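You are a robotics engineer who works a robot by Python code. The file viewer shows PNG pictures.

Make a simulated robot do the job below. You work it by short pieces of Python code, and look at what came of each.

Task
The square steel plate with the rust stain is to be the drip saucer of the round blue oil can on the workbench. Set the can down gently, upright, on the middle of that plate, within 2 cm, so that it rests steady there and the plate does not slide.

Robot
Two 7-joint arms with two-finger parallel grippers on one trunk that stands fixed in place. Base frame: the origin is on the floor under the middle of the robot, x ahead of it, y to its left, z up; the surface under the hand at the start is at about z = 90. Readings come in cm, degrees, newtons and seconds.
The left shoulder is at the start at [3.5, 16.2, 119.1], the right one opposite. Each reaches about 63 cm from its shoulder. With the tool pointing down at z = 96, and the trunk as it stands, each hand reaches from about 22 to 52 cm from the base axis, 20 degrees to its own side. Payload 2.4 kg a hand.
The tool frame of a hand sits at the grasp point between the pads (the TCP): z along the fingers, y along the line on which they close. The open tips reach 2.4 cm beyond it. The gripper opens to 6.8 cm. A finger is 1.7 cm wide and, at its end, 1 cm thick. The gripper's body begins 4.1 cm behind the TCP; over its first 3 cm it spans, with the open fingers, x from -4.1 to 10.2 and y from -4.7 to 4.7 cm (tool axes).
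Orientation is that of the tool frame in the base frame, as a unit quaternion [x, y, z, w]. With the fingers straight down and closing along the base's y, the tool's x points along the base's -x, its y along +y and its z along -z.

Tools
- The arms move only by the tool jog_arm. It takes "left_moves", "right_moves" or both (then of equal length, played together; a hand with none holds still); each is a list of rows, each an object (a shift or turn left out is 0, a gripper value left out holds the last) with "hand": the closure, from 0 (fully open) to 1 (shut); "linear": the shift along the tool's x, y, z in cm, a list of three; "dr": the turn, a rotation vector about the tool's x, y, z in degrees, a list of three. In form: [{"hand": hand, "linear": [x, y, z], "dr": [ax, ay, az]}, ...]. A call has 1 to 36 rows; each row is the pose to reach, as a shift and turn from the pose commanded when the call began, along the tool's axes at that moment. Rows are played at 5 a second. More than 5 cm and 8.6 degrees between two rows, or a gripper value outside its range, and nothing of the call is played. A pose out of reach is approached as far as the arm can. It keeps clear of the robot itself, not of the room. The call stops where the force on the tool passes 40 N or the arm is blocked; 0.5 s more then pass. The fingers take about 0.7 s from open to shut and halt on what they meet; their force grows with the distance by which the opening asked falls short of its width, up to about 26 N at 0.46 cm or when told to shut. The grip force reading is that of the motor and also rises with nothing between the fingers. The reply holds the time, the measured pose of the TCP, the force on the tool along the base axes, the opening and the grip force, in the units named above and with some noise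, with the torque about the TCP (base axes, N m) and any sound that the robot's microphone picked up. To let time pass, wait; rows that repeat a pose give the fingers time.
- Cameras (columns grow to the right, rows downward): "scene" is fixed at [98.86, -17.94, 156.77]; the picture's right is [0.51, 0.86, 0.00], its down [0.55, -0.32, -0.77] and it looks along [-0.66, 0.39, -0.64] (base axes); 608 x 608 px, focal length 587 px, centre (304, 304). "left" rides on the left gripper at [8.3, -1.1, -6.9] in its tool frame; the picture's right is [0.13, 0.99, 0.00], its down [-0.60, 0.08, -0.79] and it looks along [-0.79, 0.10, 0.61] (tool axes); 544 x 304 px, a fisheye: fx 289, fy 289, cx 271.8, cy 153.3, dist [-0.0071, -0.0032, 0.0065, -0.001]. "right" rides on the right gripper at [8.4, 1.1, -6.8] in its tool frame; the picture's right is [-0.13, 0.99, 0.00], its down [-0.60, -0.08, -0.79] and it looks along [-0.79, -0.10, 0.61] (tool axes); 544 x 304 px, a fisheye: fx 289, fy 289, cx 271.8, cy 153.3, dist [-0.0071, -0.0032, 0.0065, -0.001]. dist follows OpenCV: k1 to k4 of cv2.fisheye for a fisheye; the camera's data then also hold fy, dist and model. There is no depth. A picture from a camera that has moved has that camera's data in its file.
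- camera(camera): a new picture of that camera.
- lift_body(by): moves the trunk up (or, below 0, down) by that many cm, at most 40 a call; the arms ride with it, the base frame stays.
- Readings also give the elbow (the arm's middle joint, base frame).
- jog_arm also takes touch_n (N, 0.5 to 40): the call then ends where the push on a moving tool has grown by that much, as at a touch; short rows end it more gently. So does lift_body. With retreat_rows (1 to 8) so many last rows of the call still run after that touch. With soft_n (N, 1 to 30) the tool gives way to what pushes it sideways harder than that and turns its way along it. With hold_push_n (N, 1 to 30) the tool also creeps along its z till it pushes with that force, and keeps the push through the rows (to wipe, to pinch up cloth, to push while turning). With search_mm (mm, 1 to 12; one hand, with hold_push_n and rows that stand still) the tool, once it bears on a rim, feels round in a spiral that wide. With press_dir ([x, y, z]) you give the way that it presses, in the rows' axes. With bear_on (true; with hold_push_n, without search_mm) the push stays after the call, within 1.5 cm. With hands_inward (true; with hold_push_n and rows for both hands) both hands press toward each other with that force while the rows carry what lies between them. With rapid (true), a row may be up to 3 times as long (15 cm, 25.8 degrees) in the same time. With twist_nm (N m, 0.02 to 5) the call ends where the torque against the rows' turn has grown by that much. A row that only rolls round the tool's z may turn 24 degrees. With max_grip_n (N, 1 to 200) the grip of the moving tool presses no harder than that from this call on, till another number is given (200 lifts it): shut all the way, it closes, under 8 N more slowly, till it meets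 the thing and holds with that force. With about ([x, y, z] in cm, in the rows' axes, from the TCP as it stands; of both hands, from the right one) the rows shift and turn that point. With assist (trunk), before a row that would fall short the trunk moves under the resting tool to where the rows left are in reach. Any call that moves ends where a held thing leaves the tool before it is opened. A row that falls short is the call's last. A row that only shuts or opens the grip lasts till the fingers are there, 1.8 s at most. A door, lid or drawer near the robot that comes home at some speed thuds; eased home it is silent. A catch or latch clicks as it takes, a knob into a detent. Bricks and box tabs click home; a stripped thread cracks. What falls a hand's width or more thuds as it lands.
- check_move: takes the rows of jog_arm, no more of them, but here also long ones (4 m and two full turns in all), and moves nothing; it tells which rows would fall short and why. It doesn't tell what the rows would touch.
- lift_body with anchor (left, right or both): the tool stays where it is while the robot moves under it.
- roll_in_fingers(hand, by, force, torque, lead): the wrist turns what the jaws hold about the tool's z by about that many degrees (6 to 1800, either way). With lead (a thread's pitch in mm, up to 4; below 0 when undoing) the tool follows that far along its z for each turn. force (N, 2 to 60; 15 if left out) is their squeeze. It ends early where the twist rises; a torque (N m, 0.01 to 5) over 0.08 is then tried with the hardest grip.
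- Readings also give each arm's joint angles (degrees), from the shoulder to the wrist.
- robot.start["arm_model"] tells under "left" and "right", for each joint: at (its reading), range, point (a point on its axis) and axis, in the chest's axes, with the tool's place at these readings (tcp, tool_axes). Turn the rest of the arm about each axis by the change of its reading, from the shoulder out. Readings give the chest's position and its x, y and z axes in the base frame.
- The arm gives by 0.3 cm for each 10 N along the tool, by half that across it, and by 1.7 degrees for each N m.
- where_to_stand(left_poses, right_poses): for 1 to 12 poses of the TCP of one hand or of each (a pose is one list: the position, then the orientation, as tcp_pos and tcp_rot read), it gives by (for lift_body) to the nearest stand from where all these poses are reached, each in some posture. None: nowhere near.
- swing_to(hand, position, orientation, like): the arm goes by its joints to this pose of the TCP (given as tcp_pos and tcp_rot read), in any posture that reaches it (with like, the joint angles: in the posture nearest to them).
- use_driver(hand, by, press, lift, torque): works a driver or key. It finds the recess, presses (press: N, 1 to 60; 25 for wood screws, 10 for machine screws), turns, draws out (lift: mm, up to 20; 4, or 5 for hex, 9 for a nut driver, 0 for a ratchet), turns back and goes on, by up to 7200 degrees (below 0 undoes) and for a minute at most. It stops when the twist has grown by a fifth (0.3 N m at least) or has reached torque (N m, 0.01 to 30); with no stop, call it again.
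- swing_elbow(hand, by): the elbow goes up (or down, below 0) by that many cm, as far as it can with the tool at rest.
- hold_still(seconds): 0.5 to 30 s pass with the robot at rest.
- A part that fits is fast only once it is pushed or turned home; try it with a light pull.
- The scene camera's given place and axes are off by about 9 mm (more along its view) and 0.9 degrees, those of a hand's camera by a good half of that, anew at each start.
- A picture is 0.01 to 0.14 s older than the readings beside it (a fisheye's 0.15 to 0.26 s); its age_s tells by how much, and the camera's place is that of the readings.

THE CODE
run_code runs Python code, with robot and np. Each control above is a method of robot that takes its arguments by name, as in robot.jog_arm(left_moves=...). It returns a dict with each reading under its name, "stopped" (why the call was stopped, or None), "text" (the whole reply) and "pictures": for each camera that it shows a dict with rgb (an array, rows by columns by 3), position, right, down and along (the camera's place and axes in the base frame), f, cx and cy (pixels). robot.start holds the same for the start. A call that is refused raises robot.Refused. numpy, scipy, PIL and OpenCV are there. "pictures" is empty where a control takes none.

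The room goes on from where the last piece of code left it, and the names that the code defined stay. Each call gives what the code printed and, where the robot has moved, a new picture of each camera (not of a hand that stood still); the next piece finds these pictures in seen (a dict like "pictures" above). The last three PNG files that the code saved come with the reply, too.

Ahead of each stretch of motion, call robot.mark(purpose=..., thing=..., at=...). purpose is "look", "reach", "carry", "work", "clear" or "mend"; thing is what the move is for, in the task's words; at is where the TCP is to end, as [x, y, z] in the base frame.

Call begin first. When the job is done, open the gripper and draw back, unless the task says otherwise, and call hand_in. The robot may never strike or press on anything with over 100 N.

Request:
begin()

```text
The code runs in /workdir/runs/start0.
t: 0.0
left_tcp_pos: [4.12, 44.58, 114.57]
left_tcp_rot: [-0.001, 1.0, -0.001, -0.002]
left_wrist_force: [0.4, 0.0, 0.5]
left_ft_torque: [0.02, 0.02, -0.01]
left_gripper_width: 6.81
left_grip_force: 0.0
left_joint angles: [125.4, 27.1, 64.8, 110.2, 60.8, 88.5, 36.7]
left_elbow: [20.13, 29.23, 130.55]
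right_tcp_pos: [32.79, 1.39, 116.45]
right_tcp_rot: [0.001, 1.0, 0.0, 0.0]
right_wrist_force: [0.1, 0.2, 0.2]
right_ft_torque: [-0.02, 0.02, 0.03]
right_gripper_width: 6.81
right_grip_force: 0.0
right_joint angles: [104.6, 11.7, -70.5, 89.5, -78.7, 111.4, -98.2]
right_elbow: [26.99, -18.73, 124.63]
trunk travel left (down, up): [-40.4, 44.5]
chest position: [1.98, 0.3, 119.22]
chest axes: [[0.9979, -0.0001, -0.0652], [0.0, 1.0, -0.0021], [0.0652, 0.0021, 0.9979]]
at 0 s; pictures: scene, right, left
```

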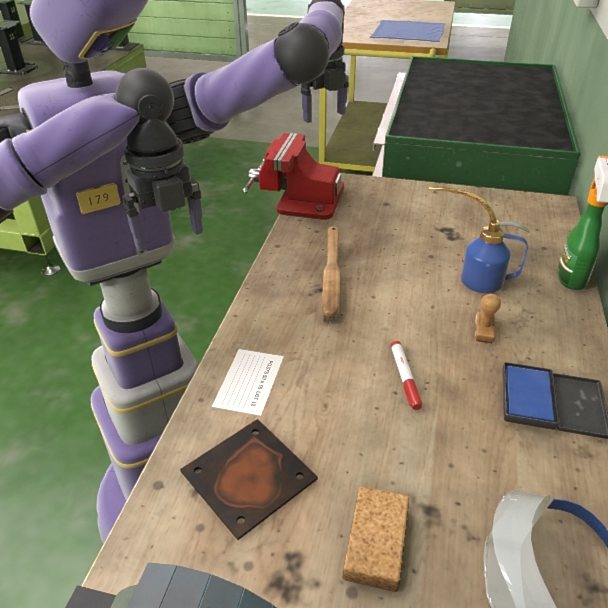

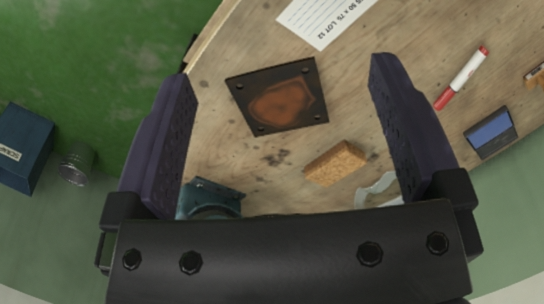

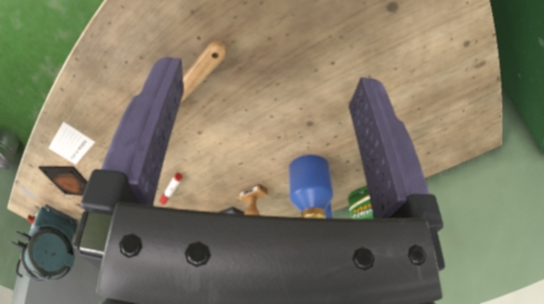

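```python
import numpy as np, cv2
from PIL import Image
from scipy.spatial.transform import Rotation as R
S=robot.start
print([k for k in S.keys()])
P=S['pictures']
for k,p in P.items():
    print(k,{a:b for a,b in p.items() if a!='rgb'})
print(S['arm_model'])
def ray(p,u,v):
    if 'dist' in p:
        K=np.array([[p['f'],0,p['cx']],[0,p.get('fy',p['f']),p['cy']],[0,0,1.]])
        x,y=cv2.fisheye.undistortPoints(np.array([[[u,v]]],float),K,np.array(p['dist']))[0,0]
    else:
        x,y=(u-p['cx'])/p['f'],(v-p['cy'])/p['f']
    d=x*np.array(p['right'])+y*np.array(p['down'])+np.array(p['along'])
    return np.array(p['position']),d/np.linalg.norm(d)
def onz(p,u,v,z=90):
    o,d=ray(p,u,v); return o+d*(z-o[2])/d[2]
def proj(p,X):
    X=np.atleast_2d(X)-np.array(p['position'])
    c=np.stack([X@np.array(p[k]) for k in('right','down','along')],1)
    if 'dist' in p:
        r=np.hypot(c[:,0],c[:,1]);th=np.arctan2(r,c[:,2]);k=p['dist']
        td=th*(1+k[0]*th**2+k[1]*th**4+k[2]*th**6+k[3]*th**8)
        return np.stack([p['cx']+p['f']*td*c[:,0]/r,p['cy']+p.get('fy',p['f'])*td*c[:,1]/r],1)
    return np.stack([p['cx']+p['f']*c[:,0]/c[:,2],p['cy']+p['f']*c[:,1]/c[:,2]],1)
def crop(p,box,s,name):
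    im=Image.fromarray(p['rgb']).crop(box); im.resize((im.width*s,im.height*s),Image.BICUBIC).save(name)
sc=P['scene']
for n,(u,v) in dict(p1=(256,419),p2=(318,477),p3=(239,537),p4=(181,470),can=(483,280),bottle=(574,280),stamp=(485,335)).items(): print(n,onz(sc,u,v))
crop(sc,(415,150,608,350),5,'a.png')
crop(sc,(170,405,330,550),6,'b.png')
crop(P['left'],(200,120,420,240),5,'c.png')
```

```text
['stopped', 'text', 't', 'left_tcp_pos', 'left_tcp_rot', 'left_wrist_force', 'left_ft_torque', 'left_gripper_width', 'left_grip_force', 'left_joint angles', 'left_elbow', 'right_tcp_pos', 'right_tcp_rot', 'right_wrist_force', 'right_ft_torque', 'right_gripper_width', 'right_grip_force', 'right_joint angles', 'right_elbow', 'trunk travel left (down, up)', 'chest position', 'chest axes', 'pictures', 'arm_model']
scene {'position': array([ 98.86, -17.94, 156.77]), 'right': array([0.5061, 0.8625, 0.    ]), 'down': array([ 0.5498, -0.3226, -0.7704]), 'along': array([-0.6645,  0.3899, -0.6375]), 'f': 587.4, 'cx': 304.0, 'cy': 304.0, 'age_s': 0.054}
right {'position': array([ 24.35,   2.39, 123.27]), 'right': array([ 0.1302,  0.9915, -0.0015]), 'down': array([ 0.6054, -0.0782,  0.7921]), 'along': array([ 0.7852, -0.104 , -0.6104]), 'f': 289.0, 'cx': 271.8, 'cy': 153.3, 'fy': 289.0, 'dist': array([-0.0071, -0.0032,  0.0065, -0.001 ]), 'model': 'fisheye', 'age_s': 0.219}
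left {'position': array([ -4.09,  43.55, 121.49]), 'right': array([-0.1301,  0.9915, -0.0011]), 'down': array([0.6037, 0.08  , 0.7932]), 'along': array([ 0.7865,  0.1025, -0.609 ]), 'f': 289.0, 'cx': 271.8, 'cy': 153.3, 'fy': 289.0, 'dist': array([-0.0071, -0.0032,  0.0065, -0.001 ]), 'model': 'fisheye', 'age_s': 0.161}
{'left': {'at': [125.38, 27.11, 64.81, 110.23, 60.76, 88.51, 36.74], 'range': [[-66.0, 170.0], [-23.0, 147.0], [-147.0, 147.0], [2.0, 144.0], [-164.0, 164.0], [-115.0, 115.0], [-172.0, 172.0]], 'point': [[1.53, 9.86, 0.03], [1.53, 15.97, 0.05], [6.73, 19.23, 3.77], [17.31, 28.96, 12.75], [12.93, 35.03, 13.56], [0.96, 44.01, 12.39], [1.33, 44.03, 6.9]], 'axis': [[0.0001, -1.0, -0.0021], [-0.5822, -0.0018, 0.8131], [-0.7237, -0.4547, -0.5192], [-0.369, -0.3807, 0.8479], [0.7975, -0.5982, 0.0785], [-0.5968, -0.8012, -0.0434], [-0.0681, -0.0033, 0.9977]], 'slides': [False, False, False, False, False, False, False], 'tcp': [2.09, 44.07, -4.18], 'tool_axes': [[-0.9977, 0.0001, -0.0681], [-0.0001, 1.0, 0.0033], [0.0681, 0.0033, -0.9977]]}, 'right': {'at': [104.64, 11.74, -70.46, 89.53, -78.66, 111.44, -98.2], 'range': [[-66.0, 170.0], [-23.0, 147.0], [-147.0, 147.0], [2.0, 144.0], [-164.0, 164.0], [-115.0, 115.0], [-172.0, 172.0]], 'point': [[1.54, -10.36, -0.01], [1.54, -16.48, -0.02], [8.33, -17.94, 1.78], [24.43, -18.94, 6.95], [27.67, -12.99, 10.26], [29.28, 0.83, 15.92], [29.65, 0.84, 10.43]], 'axis': [[0.0001, -1.0, -0.0021], [0.2565, 0.0021, -0.9665], [0.9464, -0.2039, 0.2507], [-0.3075, -0.3294, 0.8927], [0.1072, 0.9202, 0.3765], [-0.9875, 0.1425, -0.0673], [0.0684, 0.0029, -0.9977]], 'slides': [False, False, False, False, False, False, False], 'tcp': [30.41, 0.87, -0.65], 'tool_axes': [[-0.9977, -0.0001, -0.0684], [-0.0003, 1.0, 0.0029], [0.0684, 0.0029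, -0.9977]]}}
p1 [48.19196573  3.7649539  90.        ]
p2 [60.97062247  6.42643617 90.        ]
p3 [63.28918532 -6.15230697 90.        ]
p4 [50.83664014 -8.71732363 90.        ]
can [40.16428838 55.42849724 90.        ]
bottle [48.80274326 70.1502268  90.        ]
stamp [51.64589617 44.93949793 90.        ]
at 0 s; pictures: a.png, b.png, c.png
```

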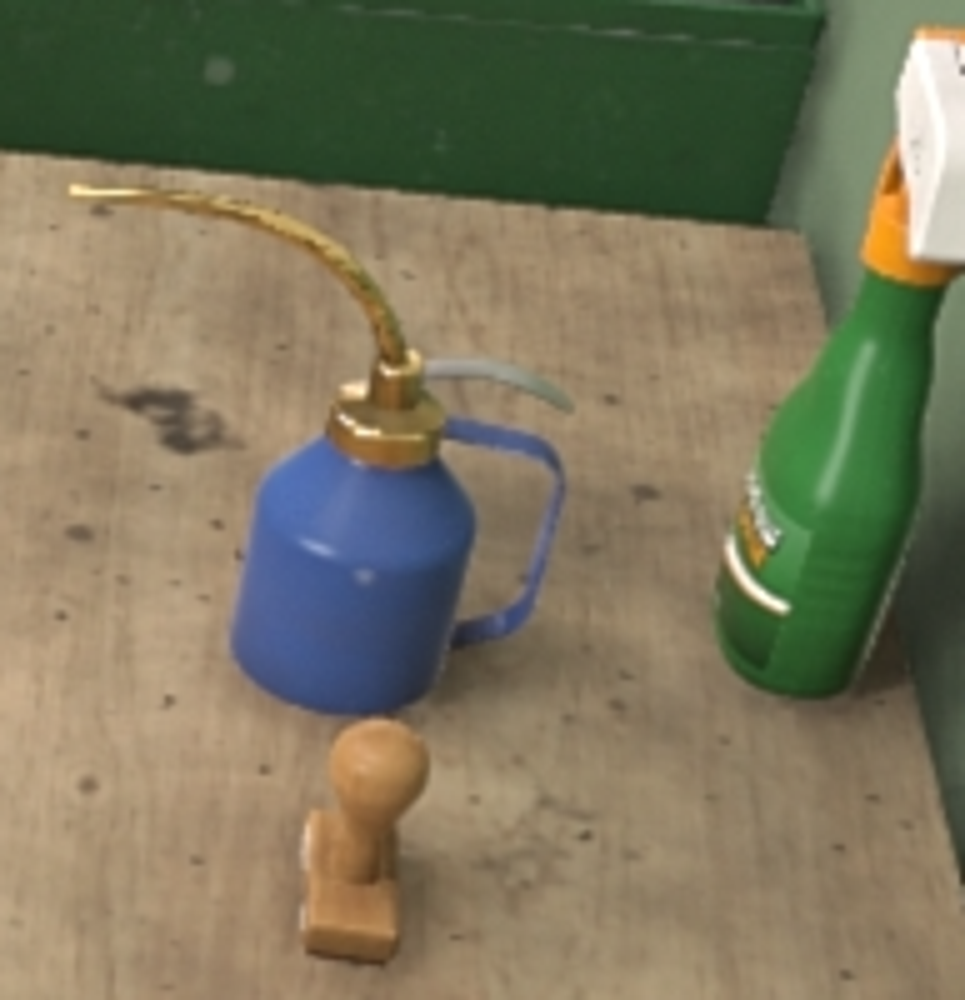

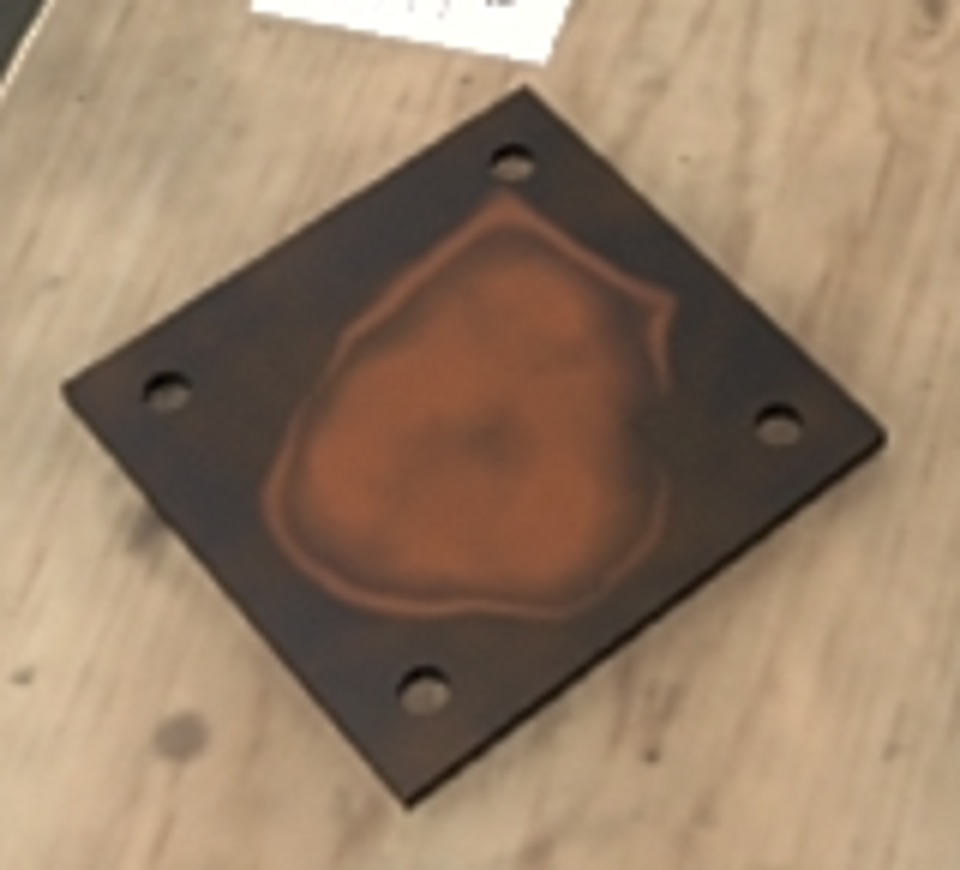

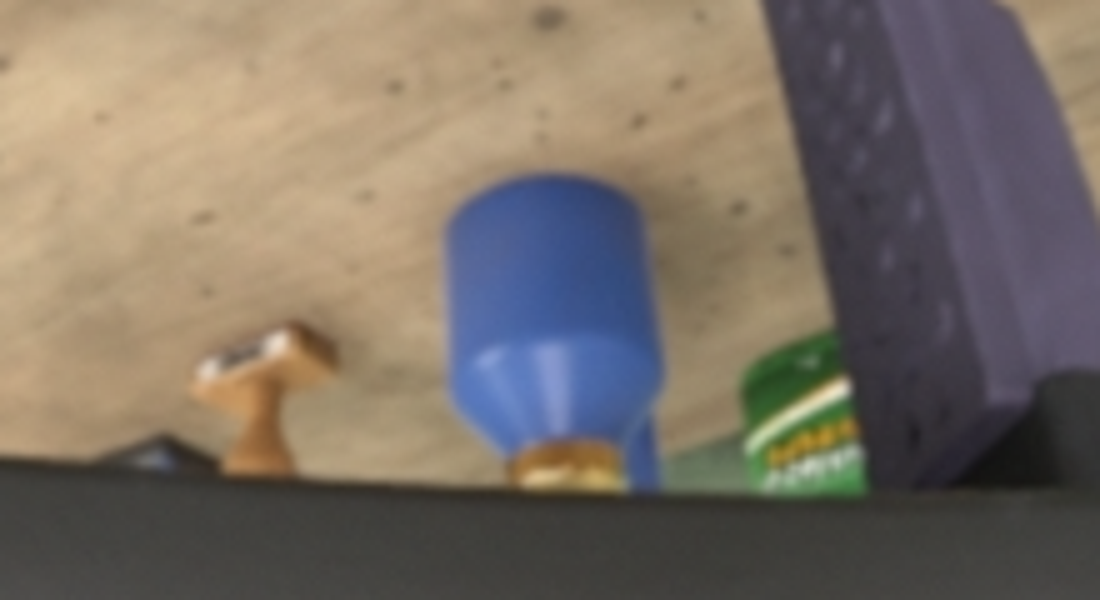

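```python
crop(P['right'],(210,0,390,150),6,'a.png')
crop(P['right'],(410,30,544,170),7,'b.png')
crop(P['left'],(20,30,280,220),4,'c.png')
```

```text
at 0 s; pictures: a.png, b.png, c.png
```

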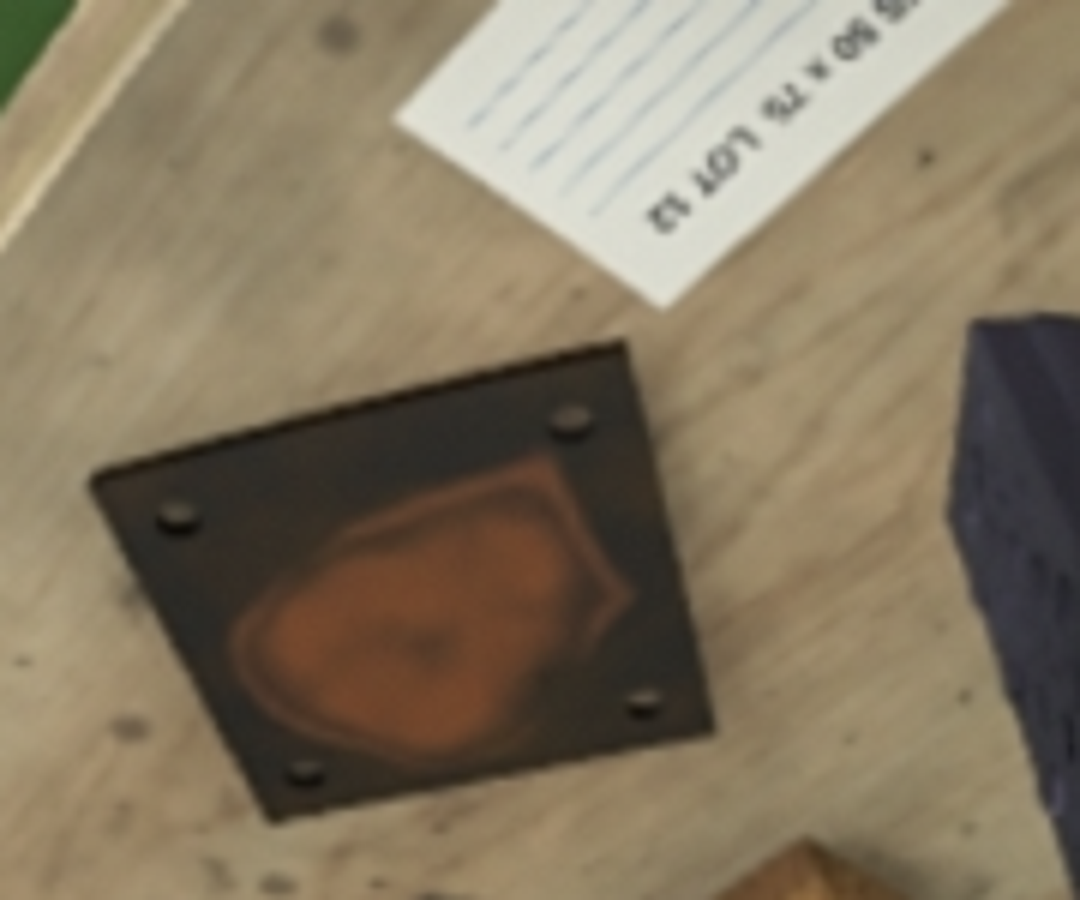

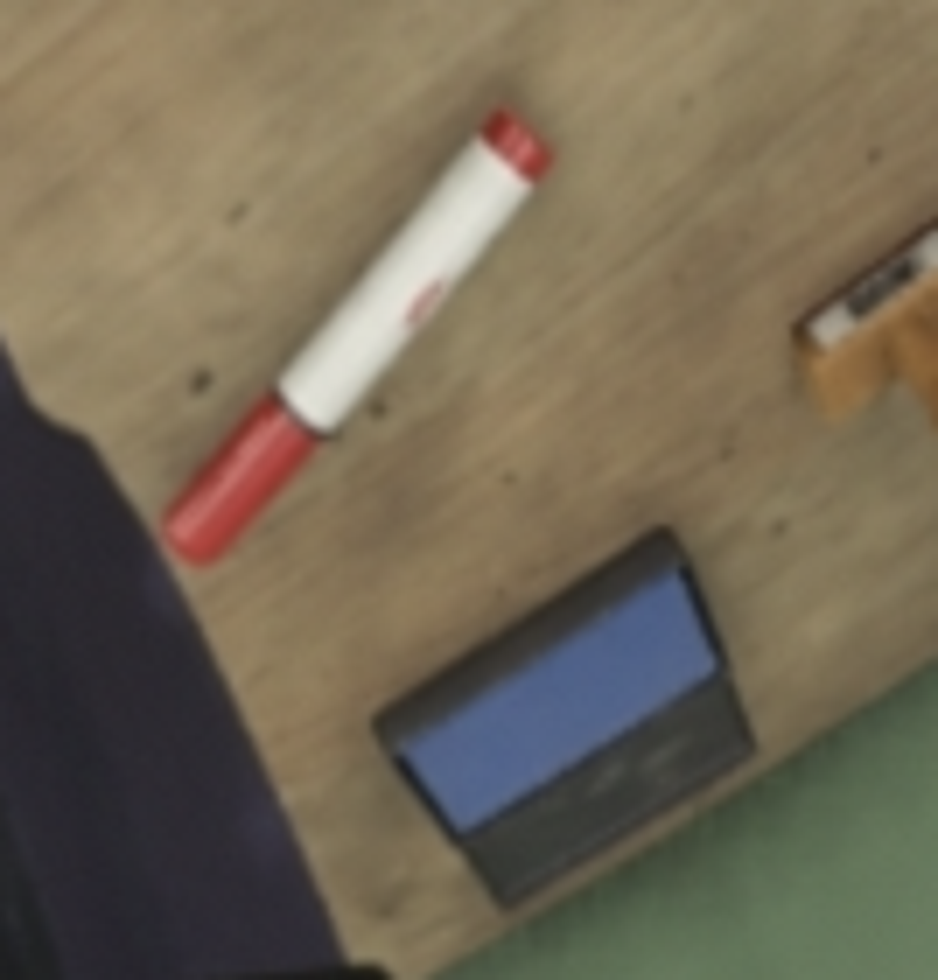

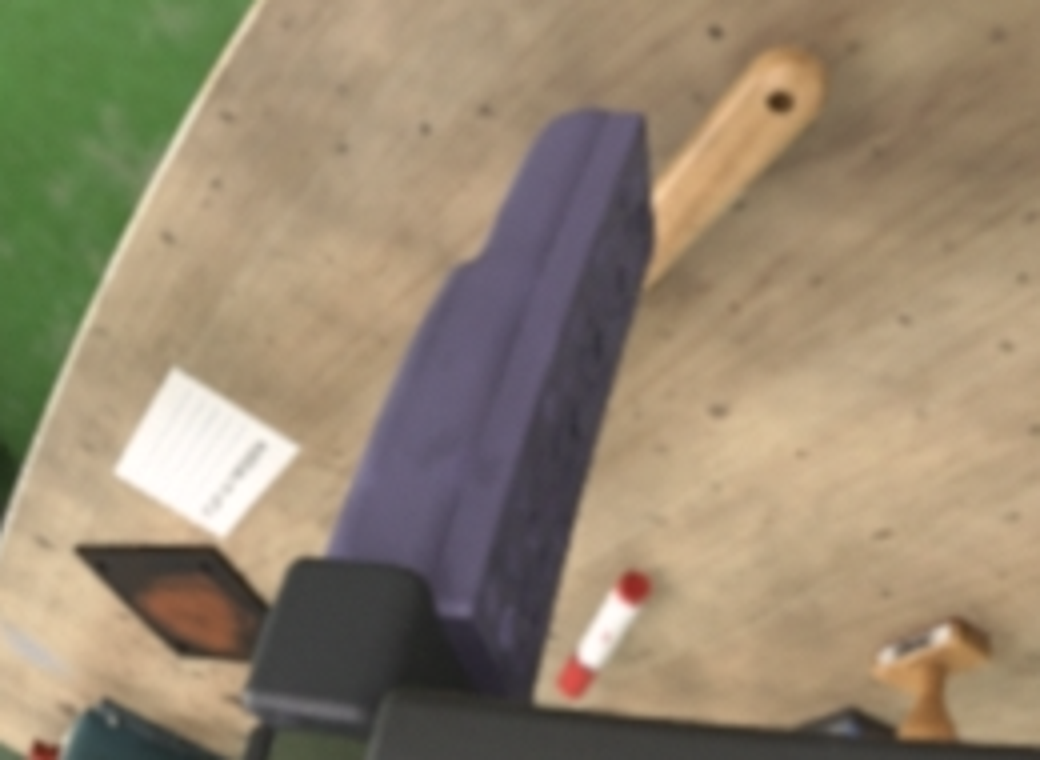

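```python
crop(sc,(200,210,440,430),5,'d.png')
crop(sc,(90,40,370,260),4,'e.png')
crop(sc,(420,175,540,300),9,'f.png')
```

```text
at 0 s; pictures: d.png, e.png, f.png
```

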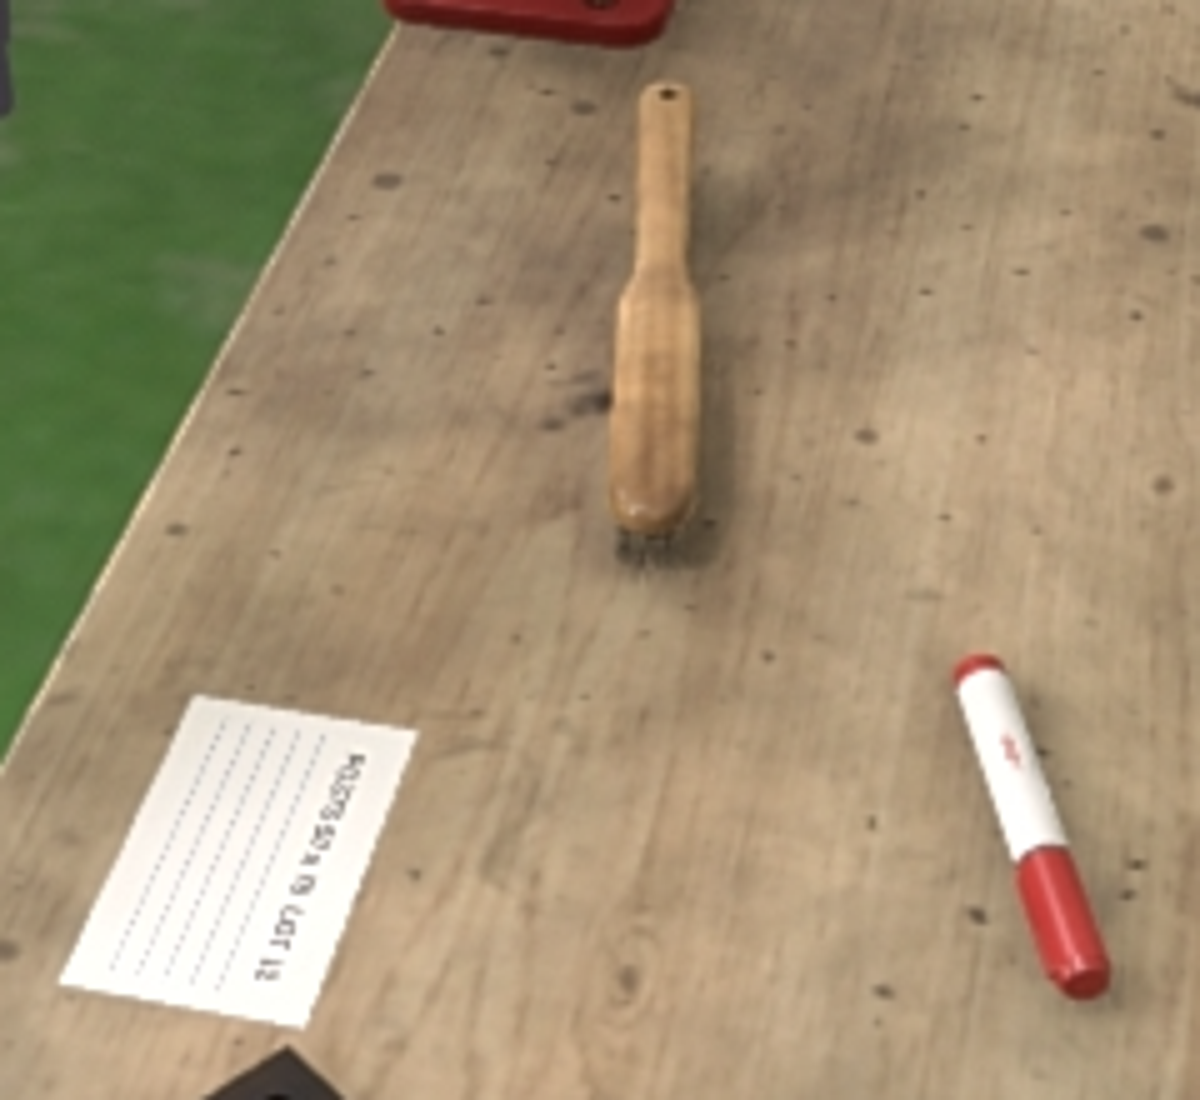

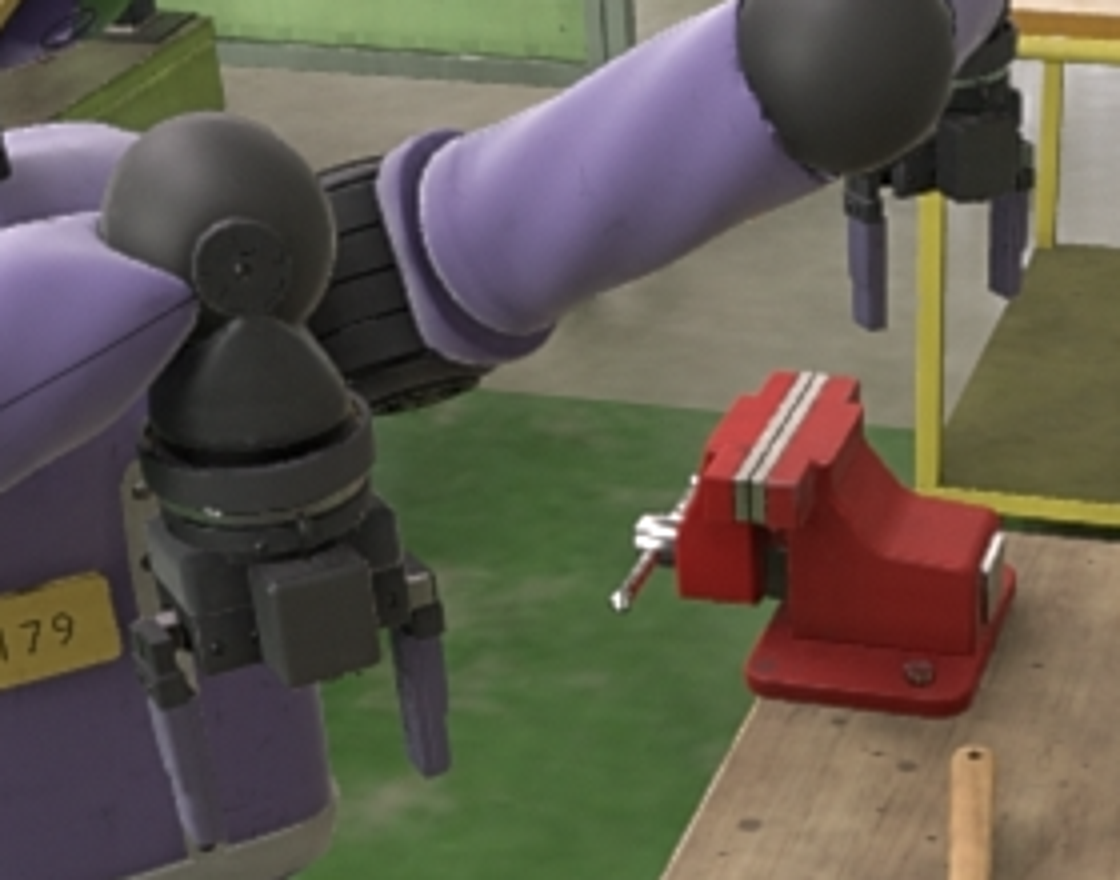

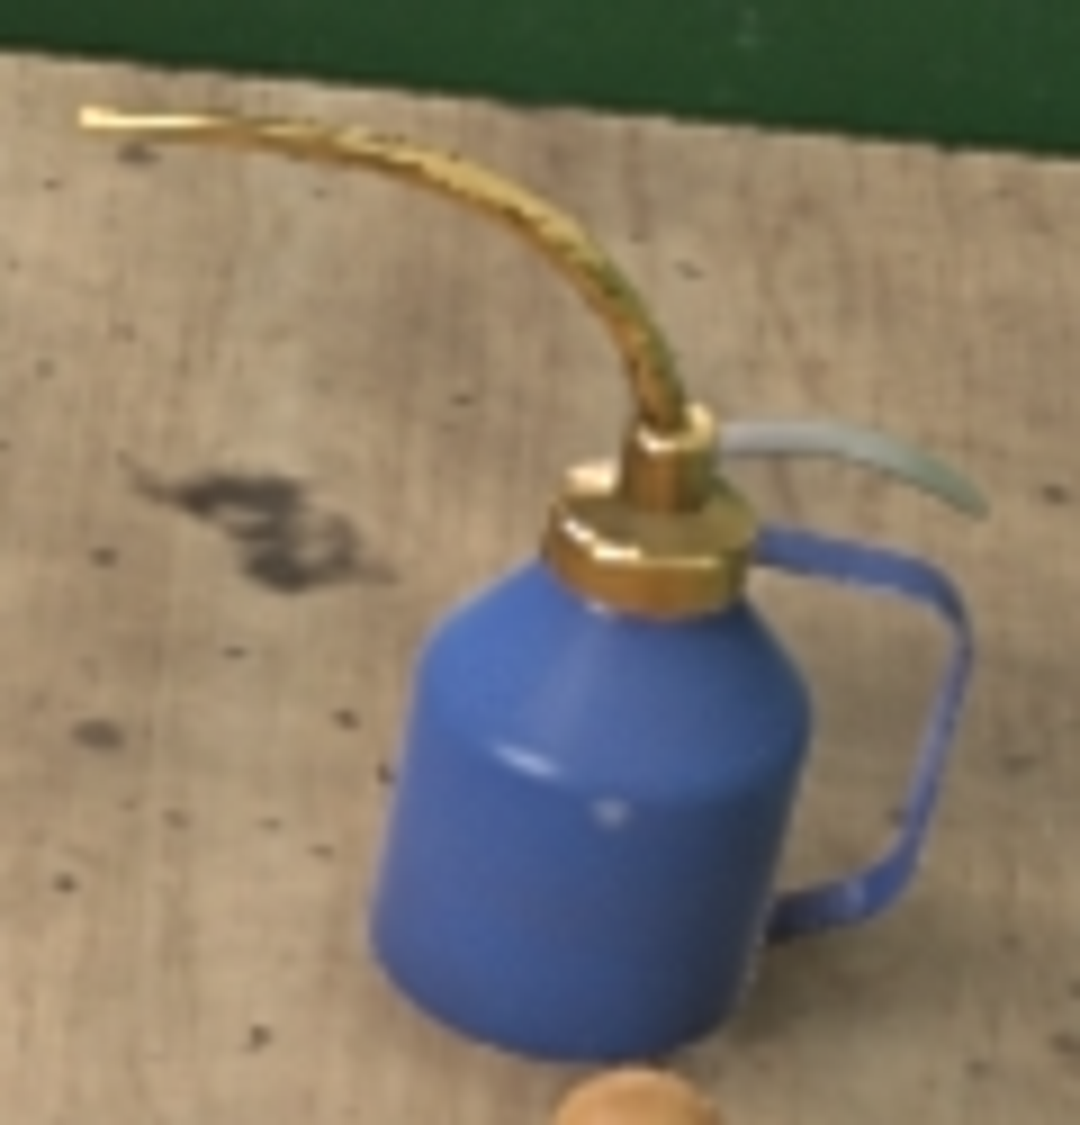

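```python
from scipy.optimize import least_squares
def C(box,s): return lambda u,v:(box[0]+u/s,box[1]+v/s)
sb=C((170,405),6); sd=C((200,210),5); se=C((90,40),4); sf=C((420,175),9)
ra=C((210,0),6); rb=C((410,30),7); lc=C((20,30),4); l2=C((200,120),5)
F={ # name:(dz above bench or None, obs)
'p1':('pl',dict(scene=sb(526,85),right=ra(627,352),left=lc(219,548))),
'p2':('pl',dict(scene=sb(886,431),right=ra(717,735))),
'p3':('pl',dict(scene=sb(408,797),right=ra(273,826),left=lc(183,657))),
'p4':('pl',dict(scene=sb(61,387),right=ra(90,485),left=lc(76,550))),
'c1':(0,dict(scene=sd(195,695),left=lc(175,367))),
'c2':(0,dict(scene=sd(418,732),left=lc(301,449))),
'c3':(0,dict(scene=sd(304,1028),left=lc(223,538),right=ra(665,311))),
'c4':(0,dict(scene=sd(58,983),left=lc(114,470),right=ra(394,120))),
'bh':(None,dict(scene=sd(668,94),left=lc(780,101))),
's1':(0,dict(scene=sd(614,198),left=lc(715,32))),
's2':(0,dict(scene=sd(484,301),left=lc(485,110))),
's3':(0,dict(scene=sd(438,331),left=lc(425,129))),
's4':(0,dict(scene=sd(368,373),left=lc(342,149))),
's5':(0,dict(scene=sd(235,392),left=lc(227,118))),
's6':(0,dict(scene=sd(177,529),left=lc(167,238))),
's7':(0,dict(scene=sd(866,436),left=lc(718,411))),
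's8':(0,dict(scene=sd(415,874),right=ra(926,157))),
's9':(0,dict(scene=sd(5,950),right=ra(339,34))),
's10':(0,dict(scene=sd(977,915),right=rb(202,380))),
's11':(0,dict(scene=sd(872,822),right=rb(236,212))),
's12':(0,dict(scene=sd(1136,864),right=rb(378,408))),
's13':(0,dict(scene=sb(180,737),right=ra(129,727))),
's14':(0,dict(scene=sf(98,735),left=l2(549,18))),
'ml':(None,dict(scene=sd(1011,752),right=rb(425,303),left=lc(607,636))),
}
def adj(p,e):
    q=dict(p); r=R.from_rotvec(np.radians(e[3:]))
    q['position']=np.array(p['position'])+e[:3]
    for k in('right','down','along'): q[k]=r.apply(p[k])
    return q
tips=[]
for h,a,b in(('right',se(205,846),se(435,772)),('left',se(872,326),se(1006,293))):
    r=R.from_quat(S[h+'_tcp_rot']);t=np.array(S[h+'_tcp_pos'])
    tips+= [(t+r.apply([0,-3.9,2.4]),a),(t+r.apply([0,3.9,2.4]),b)]
names=list(F); cams=['scene','left','right']
def res(x):
    cs={c:adj(P[c],x[6*i:6*i+6]) for i,c in enumerate(cams)}
    r=list(x[:3]/.6)+list(x[3:6]/.55)+list(x[6:9]/.3)+list(x[9:12]/.35)+list(x[12:15]/.3)+list(x[15:18]/.35)
    zb=x[18]
    for i,n in enumerate(names):
        X=x[19+3*i:22+3*i]; dz,ob=F[n]
        if dz is not None: r.append((X[2]-zb-(0.4 if dz=='pl' else 0))/.08)
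        for c,uv in ob.items(): r+=list((proj(cs[c],X)[0]-uv)/.5)
    for X,uv in tips: r+=list((proj(cs['scene'],X)[0]-uv)/1.2)
    return np.array(r)
x0=np.r_[np.zeros(18),90,np.concatenate([onz(sc,*F[n][1]['scene']) for n in names])]
o=least_squares(res,x0,loss='soft_l1');x=o.x
np.set_printoptions(precision=2,suppress=True)
print(o.cost,x[:18].reshape(3,6),x[18], np.abs(o.fun).max())
XX={n:x[19+3*i:22+3*i] for i,n in enumerate(names)}
pl=np.array([XX[k] for k in('p1','p2','p3','p4')]);print(pl,pl.mean(0),np.linalg.norm(pl-np.roll(pl,1,0),axis=1))
cs={c:adj(P[c],x[6*i:6*i+6]) for i,c in enumerate(cams)}; zb=x[18]; E0=x[:18].reshape(3,6).copy()
for X,uv in tips: print(proj(cs['scene'],X)[0]-uv)
# can base outline
pts=[onz(cs['scene'],*sf(*q),zb+.2) for q in[(372,945),(400,990),(450,1030),(520,1055),(590,1062),(680,1048),(730,1015)]]+[onz(cs['left'],*l2(*q),zb+.2) for q in[(455,212),(490,187),(550,173),(600,181),(635,205)]]
pts=np.array(pts);print(pts)
f=least_squares(lambda a:np.hypot(*(pts[:,:2]-a[:2]).T)-a[2],[40,55,4]);print(f.x,f.fun)
```

```text
15.741454351565112 [[-0.48  0.43 -0.04 -0.07  0.67 -0.98]
 [ 0.13  0.64 -0.34  0.14 -0.01  0.03]
 [ 0.73 -0.07 -0.45  0.23  0.02 -0.02]] 89.70158609740878 2.4187489679437313
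[[47.2   5.3  90.11]
 [59.99  7.45 90.16]
 [62.18 -5.31 90.16]
 [49.36 -7.54 90.13]] [54.68 -0.03 90.14] [13.02 12.97 12.94 13.02]
[ 1.23 -0.9 ]
[-0.79  0.6 ]
[0.68 1.16]
[0.38 1.28]
[[37.43 54.03 89.9 ]
 [38.9  53.43 89.9 ]
 [40.45 53.35 89.9 ]
 [41.83 53.97 89.9 ]
 [42.75 55.02 89.9 ]
 [43.39 56.92 89.9 ]
 [43.13 58.61 89.9 ]
 [38.72 53.45 89.9 ]
 [37.03 54.43 89.9 ]
 [35.92 56.42 89.9 ]
 [36.16 58.36 89.9 ]
 [37.44 60.07 89.9 ]]
[39.66 57.07  3.75] [ 0.02 -0.04  0.05  0.03 -0.04 -0.03  0.04 -0.01 -0.02  0.04 -0.02 -0.02]
at 0 s; pictures: none, as the robot has not moved
```

```python
can=f.x[:2].copy()
s0=cs['scene']
def onaxis(p,u,v,c=None):
    c=can if c is None else c
    o,d=ray(p,u,v); t=np.dot(c-o[:2],d[:2])/np.dot(d[:2],d[:2]); return o+t*d
for n,q in dict(shoulderL=(415,680),shoulderR=(810,720),collarbotL=(541,548),collarbotR=(745,580),collartopL=(550,500),collartopR=(757,525),stemtop=(671,425),stemL=(625,460),stemR=(716,470),bend=(560,230),tip=(82,117),lever=(985,510),handle=(968,640)).items():
    X=onaxis(s0,*sf(*q));print(n,X,np.linalg.norm(X[:2]-can))
def circ(c,r,z): 
    a=np.linspace(0,2*np.pi,60);return np.c_[c[0]+r*np.cos(a),c[1]+r*np.sin(a),np.full(60,z)]
def overlay(p,box,s,curves,name):
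    im=Image.fromarray(p['rgb']).crop(box); im=np.array(im.resize((im.width*s,im.height*s),Image.BICUBIC))
    for c in curves:
        uv=(proj(p,c)-box[:2])*s
        if len(uv)==1: cv2.circle(im,tuple(int(a) for a in uv[0]),4,(255,255,0),1)
        else: cv2.polylines(im,[uv.round().astype(np.int32)],False,(255,0,0),1)
    Image.fromarray(im).save(name)
prof=[(3.78,.2),(3.78,6.9),(1.9,9.7),(1.9,11.0),(.85,13)]
cv=[circ(can,r,zb+h) for r,h in prof]
overlay(s0,(420,175,540,300),9,cv,'a.png');overlay(cs['left'],(270,140,380,230),9,cv,'b.png')
for n,q in dict(stamp=(485,334),bottle=(574,280),brushh=(333,229),brushe=(330,318),visebase=(305,212),viseb2=(343,186),edge1=(278,215),edge2=(85,585),far1=(345,174),far2=(576,197),pad=(527,398),sponge=(376,545),marker=(405,375),grinder=(200,600)).items(): print(n,onz(s0,*q,zb))
```

```text
shoulderL [36.72 54.55 96.01] 3.8751556237481917
shoulderR [42.73 59.29 96.78] 3.7868654237659958
collarbotL [38.13 55.81 99.52] 1.9861342242009206
collarbotR [41.22 58.24 99.62] 1.9457663393347187
collartopL [ 38.11  55.79 100.64] 2.0099660899927847
collartopR [ 41.2   58.23 100.89] 1.9201570383741038
stemtop [ 39.6   57.02 102.73] 0.07903113640115142
stemL [ 39.06  56.58 101.79] 0.7784238668350514
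stemR [ 40.4   57.64 101.92] 0.9326639819685002
bend [ 37.46  55.22 106.53] 2.8738856109258095
tip [ 31.2   48.45 108.04] 12.077836209347637
lever [ 44.54  60.44 102.27] 5.9253158924767915
handle [44.83 60.61 99.4 ] 6.258916709006153
stamp [50.76 46.97 89.7 ]
bottle [48.51 72.32 89.7 ]
brushh [ 9.1  43.68 89.7 ]
brushe [33.38 26.93 89.7 ]
visebase [-0.21 42.33 89.7 ]
viseb2 [-5.84 56.48 89.7 ]
edge1 [-2.29 36.54 89.7 ]
edge2 [ 57.89 -22.68  89.7 ]
far1 [-10.78  60.45  89.7 ]
far2 [27.34 99.15 89.7 ]
pad [64.57 41.92 89.7 ]
sponge [71.43  8.5  89.7 ]
marker [51.15 29.35 89.7 ]
grinder [ 66.33 -12.15  89.7 ]
at 0 s; pictures: a.png, b.png
```

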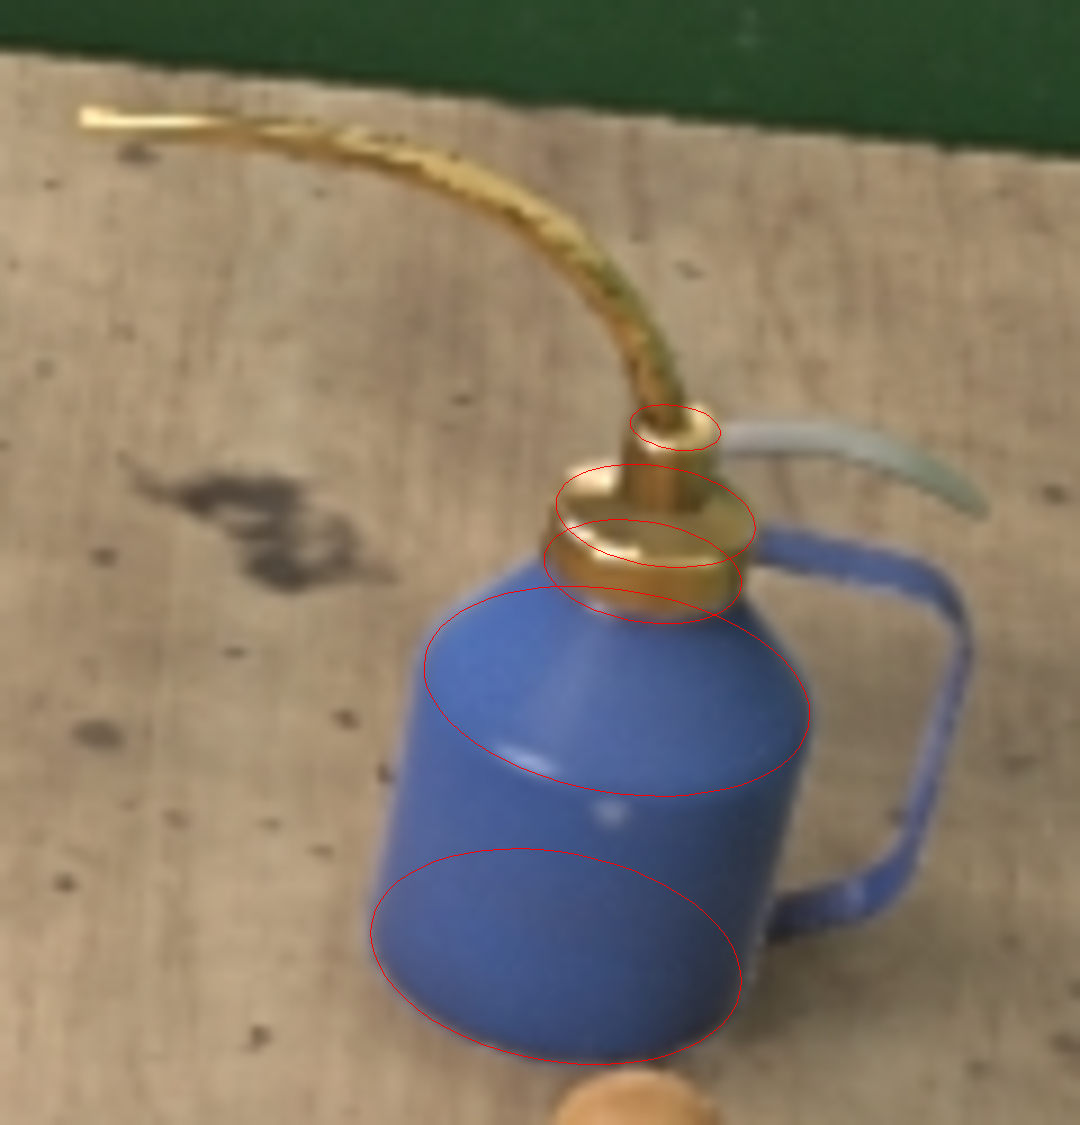

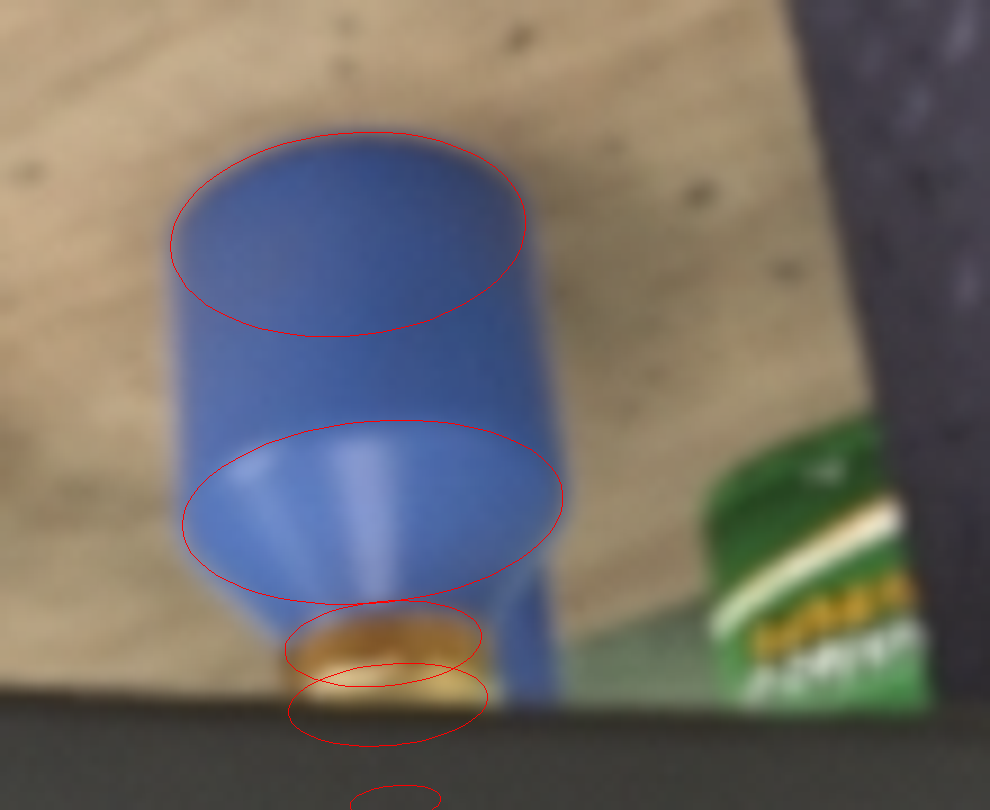

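```python
def onplane(p,u,v,az,c=None):
    c=can if c is None else c
    n=np.array([-np.sin(np.radians(az)),np.cos(np.radians(az)),0]);o,d=ray(p,u,v)
    return o+d*np.dot(np.r_[c,0]-o,n)/np.dot(d,n)
hp=[(765,545),(850,560),(925,578),(962,640),(930,770),(900,875),(850,905),(775,922)]
sp=[(665,415),(635,320),(560,230),(480,185),(400,155),(300,133),(200,124),(82,117)]
for az in(40,47,54):
    H=np.array([onplane(s0,*sf(*q),az) for q in hp]);print(az,(proj(cs['left'],H[2:5])-[270,140])*9)
H=np.array([onplane(s0,*sf(*q),47) for q in hp]);SP=np.array([onplane(s0,*sf(*q),47) for q in sp])
print(np.c_[np.linalg.norm(H[:,:2]-can,axis=1),H[:,2]].T);print(np.c_[np.linalg.norm(SP[:,:2]-can,axis=1),SP[:,2]].T, XX['bh'])
# gripper outline on right hand
rt=R.from_quat(S['right_tcp_rot']);tt=np.array(S['right_tcp_pos'])
def box(x0,x1,y0,y1,z0,z1): return np.array([[x0,y0,z0],[x1,y0,z0],[x1,y1,z0],[x0,y1,z0],[x0,y0,z0],[x0,y0,z1],[x1,y0,z1],[x1,y1,z1],[x0,y1,z1],[x0,y0,z1],[x0,y1,z1],[x0,y1,z0]],float)
cv=[box(-4.1,-1.5,-1.5,1.5,-4.3,-7.8),circ((0,0),3.6,-10),circ((0,0),3.6,-11.3),circ((0,0),3.4,-16.6),box(-.85,.85,3.4,4.4,2.4,-3),box(-.85,.85,-4.4,-3.4,2.4,-3)]
overlay(s0,(100,55,220,265),5,[tt+rt.apply(c) for c in cv],'a.png')
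def ori(yaw,pitch):
    y,p=np.radians([yaw,pitch]);z=np.array([np.cos(p)*np.cos(y),np.cos(p)*np.sin(y),-np.sin(p)]);Y=np.array([-np.sin(y),np.cos(y),0])
    return R.from_matrix(np.c_[np.cross(Y,z),Y,z])
def rows(p0,r0,poses,hand=None):
    out=[]
    for i,(p,r) in enumerate(poses):
        d=dict(linear=[float(a) for a in r0.inv().apply(np.array(p)-p0)],dr=[float(a) for a in (r0.inv()*r).as_rotvec(degrees=True)])
        if hand is not None: d['hand']=float(hand[i] if np.ndim(hand) else hand)
        out.append(d)
    return out
p0=np.array(S['left_tcp_pos']);r0=R.from_quat(S['left_tcp_rot'])
plate=pl.mean(0)
def hd(y): return np.array([np.cos(np.radians(y)),np.sin(np.radians(y)),0])
G=np.r_[can,100.3]
way=[(G-10*hd(27),ori(27,18)),(G,ori(27,18)),(G+[0,0,10],ori(27,18)),(np.r_[plate[:2],108],ori(-25,18)),(np.r_[plate[:2],100.7],ori(-25,18)),(np.r_[plate[:2],100.7]-15*hd(-25),ori(-25,18))]
c=robot.check_move(left_moves=rows(p0,r0,way));print(c)
print(robot.where_to_stand(left_poses=[[float(a) for a in np.r_[p,r.as_quat()]] for p,r in way]))
print('grinder',onz(cs['right'],195,177,zb),onz(cs['right'],245,194,zb))
```

```text
40 [[493.5  770.88]
 [506.36 731.67]
 [494.63 604.12]]
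47 [[521.49 747.3 ]
 [538.8  703.95]
 [526.3  575.68]]
54 [[550.9  722.36]
 [572.93 674.56]
 [559.59 545.61]]
[[  2.19   3.84   5.31   6.3    6.38   6.36   5.56   4.19]
 [100.26 100.11  99.87  98.54  95.43  92.82  91.94  91.31]]
[[  0.23   1.17   2.9    4.52   6.09   7.99   9.87  12.08]
 [102.94 104.95 106.72 107.51 107.99 108.27 108.27 108.2 ]] [14.41 40.21 93.69]
{'stopped': None, 'text': 'left hand would fall short: row 4, 5, 6 (row 4: joint 2, 3 at its end (1 is at the shoulder); short by 19.3 cm and 18.0 degrees; another posture of the arm reaches the last pose; with assist the robot looks for a place from which the rows are in reach)', 'left hand would fall short': 'row 4, 5, 6 (row 4: joint 2, 3 at its end (1 is at the shoulder); short by 19.3 cm and 18.0 degrees; another posture of the arm reaches the last pose; with assist the robot looks for a place from which the rows are in reach)', 'pictures': {}}
{'stopped': None, 'text': 'by: -10.0', 'by': -10.0, 'pictures': {}}
grinder [ 73.7  -20.72  89.7 ] [ 82.11 -11.37  89.7 ]
at 0 s; pictures: scene, a.png
```

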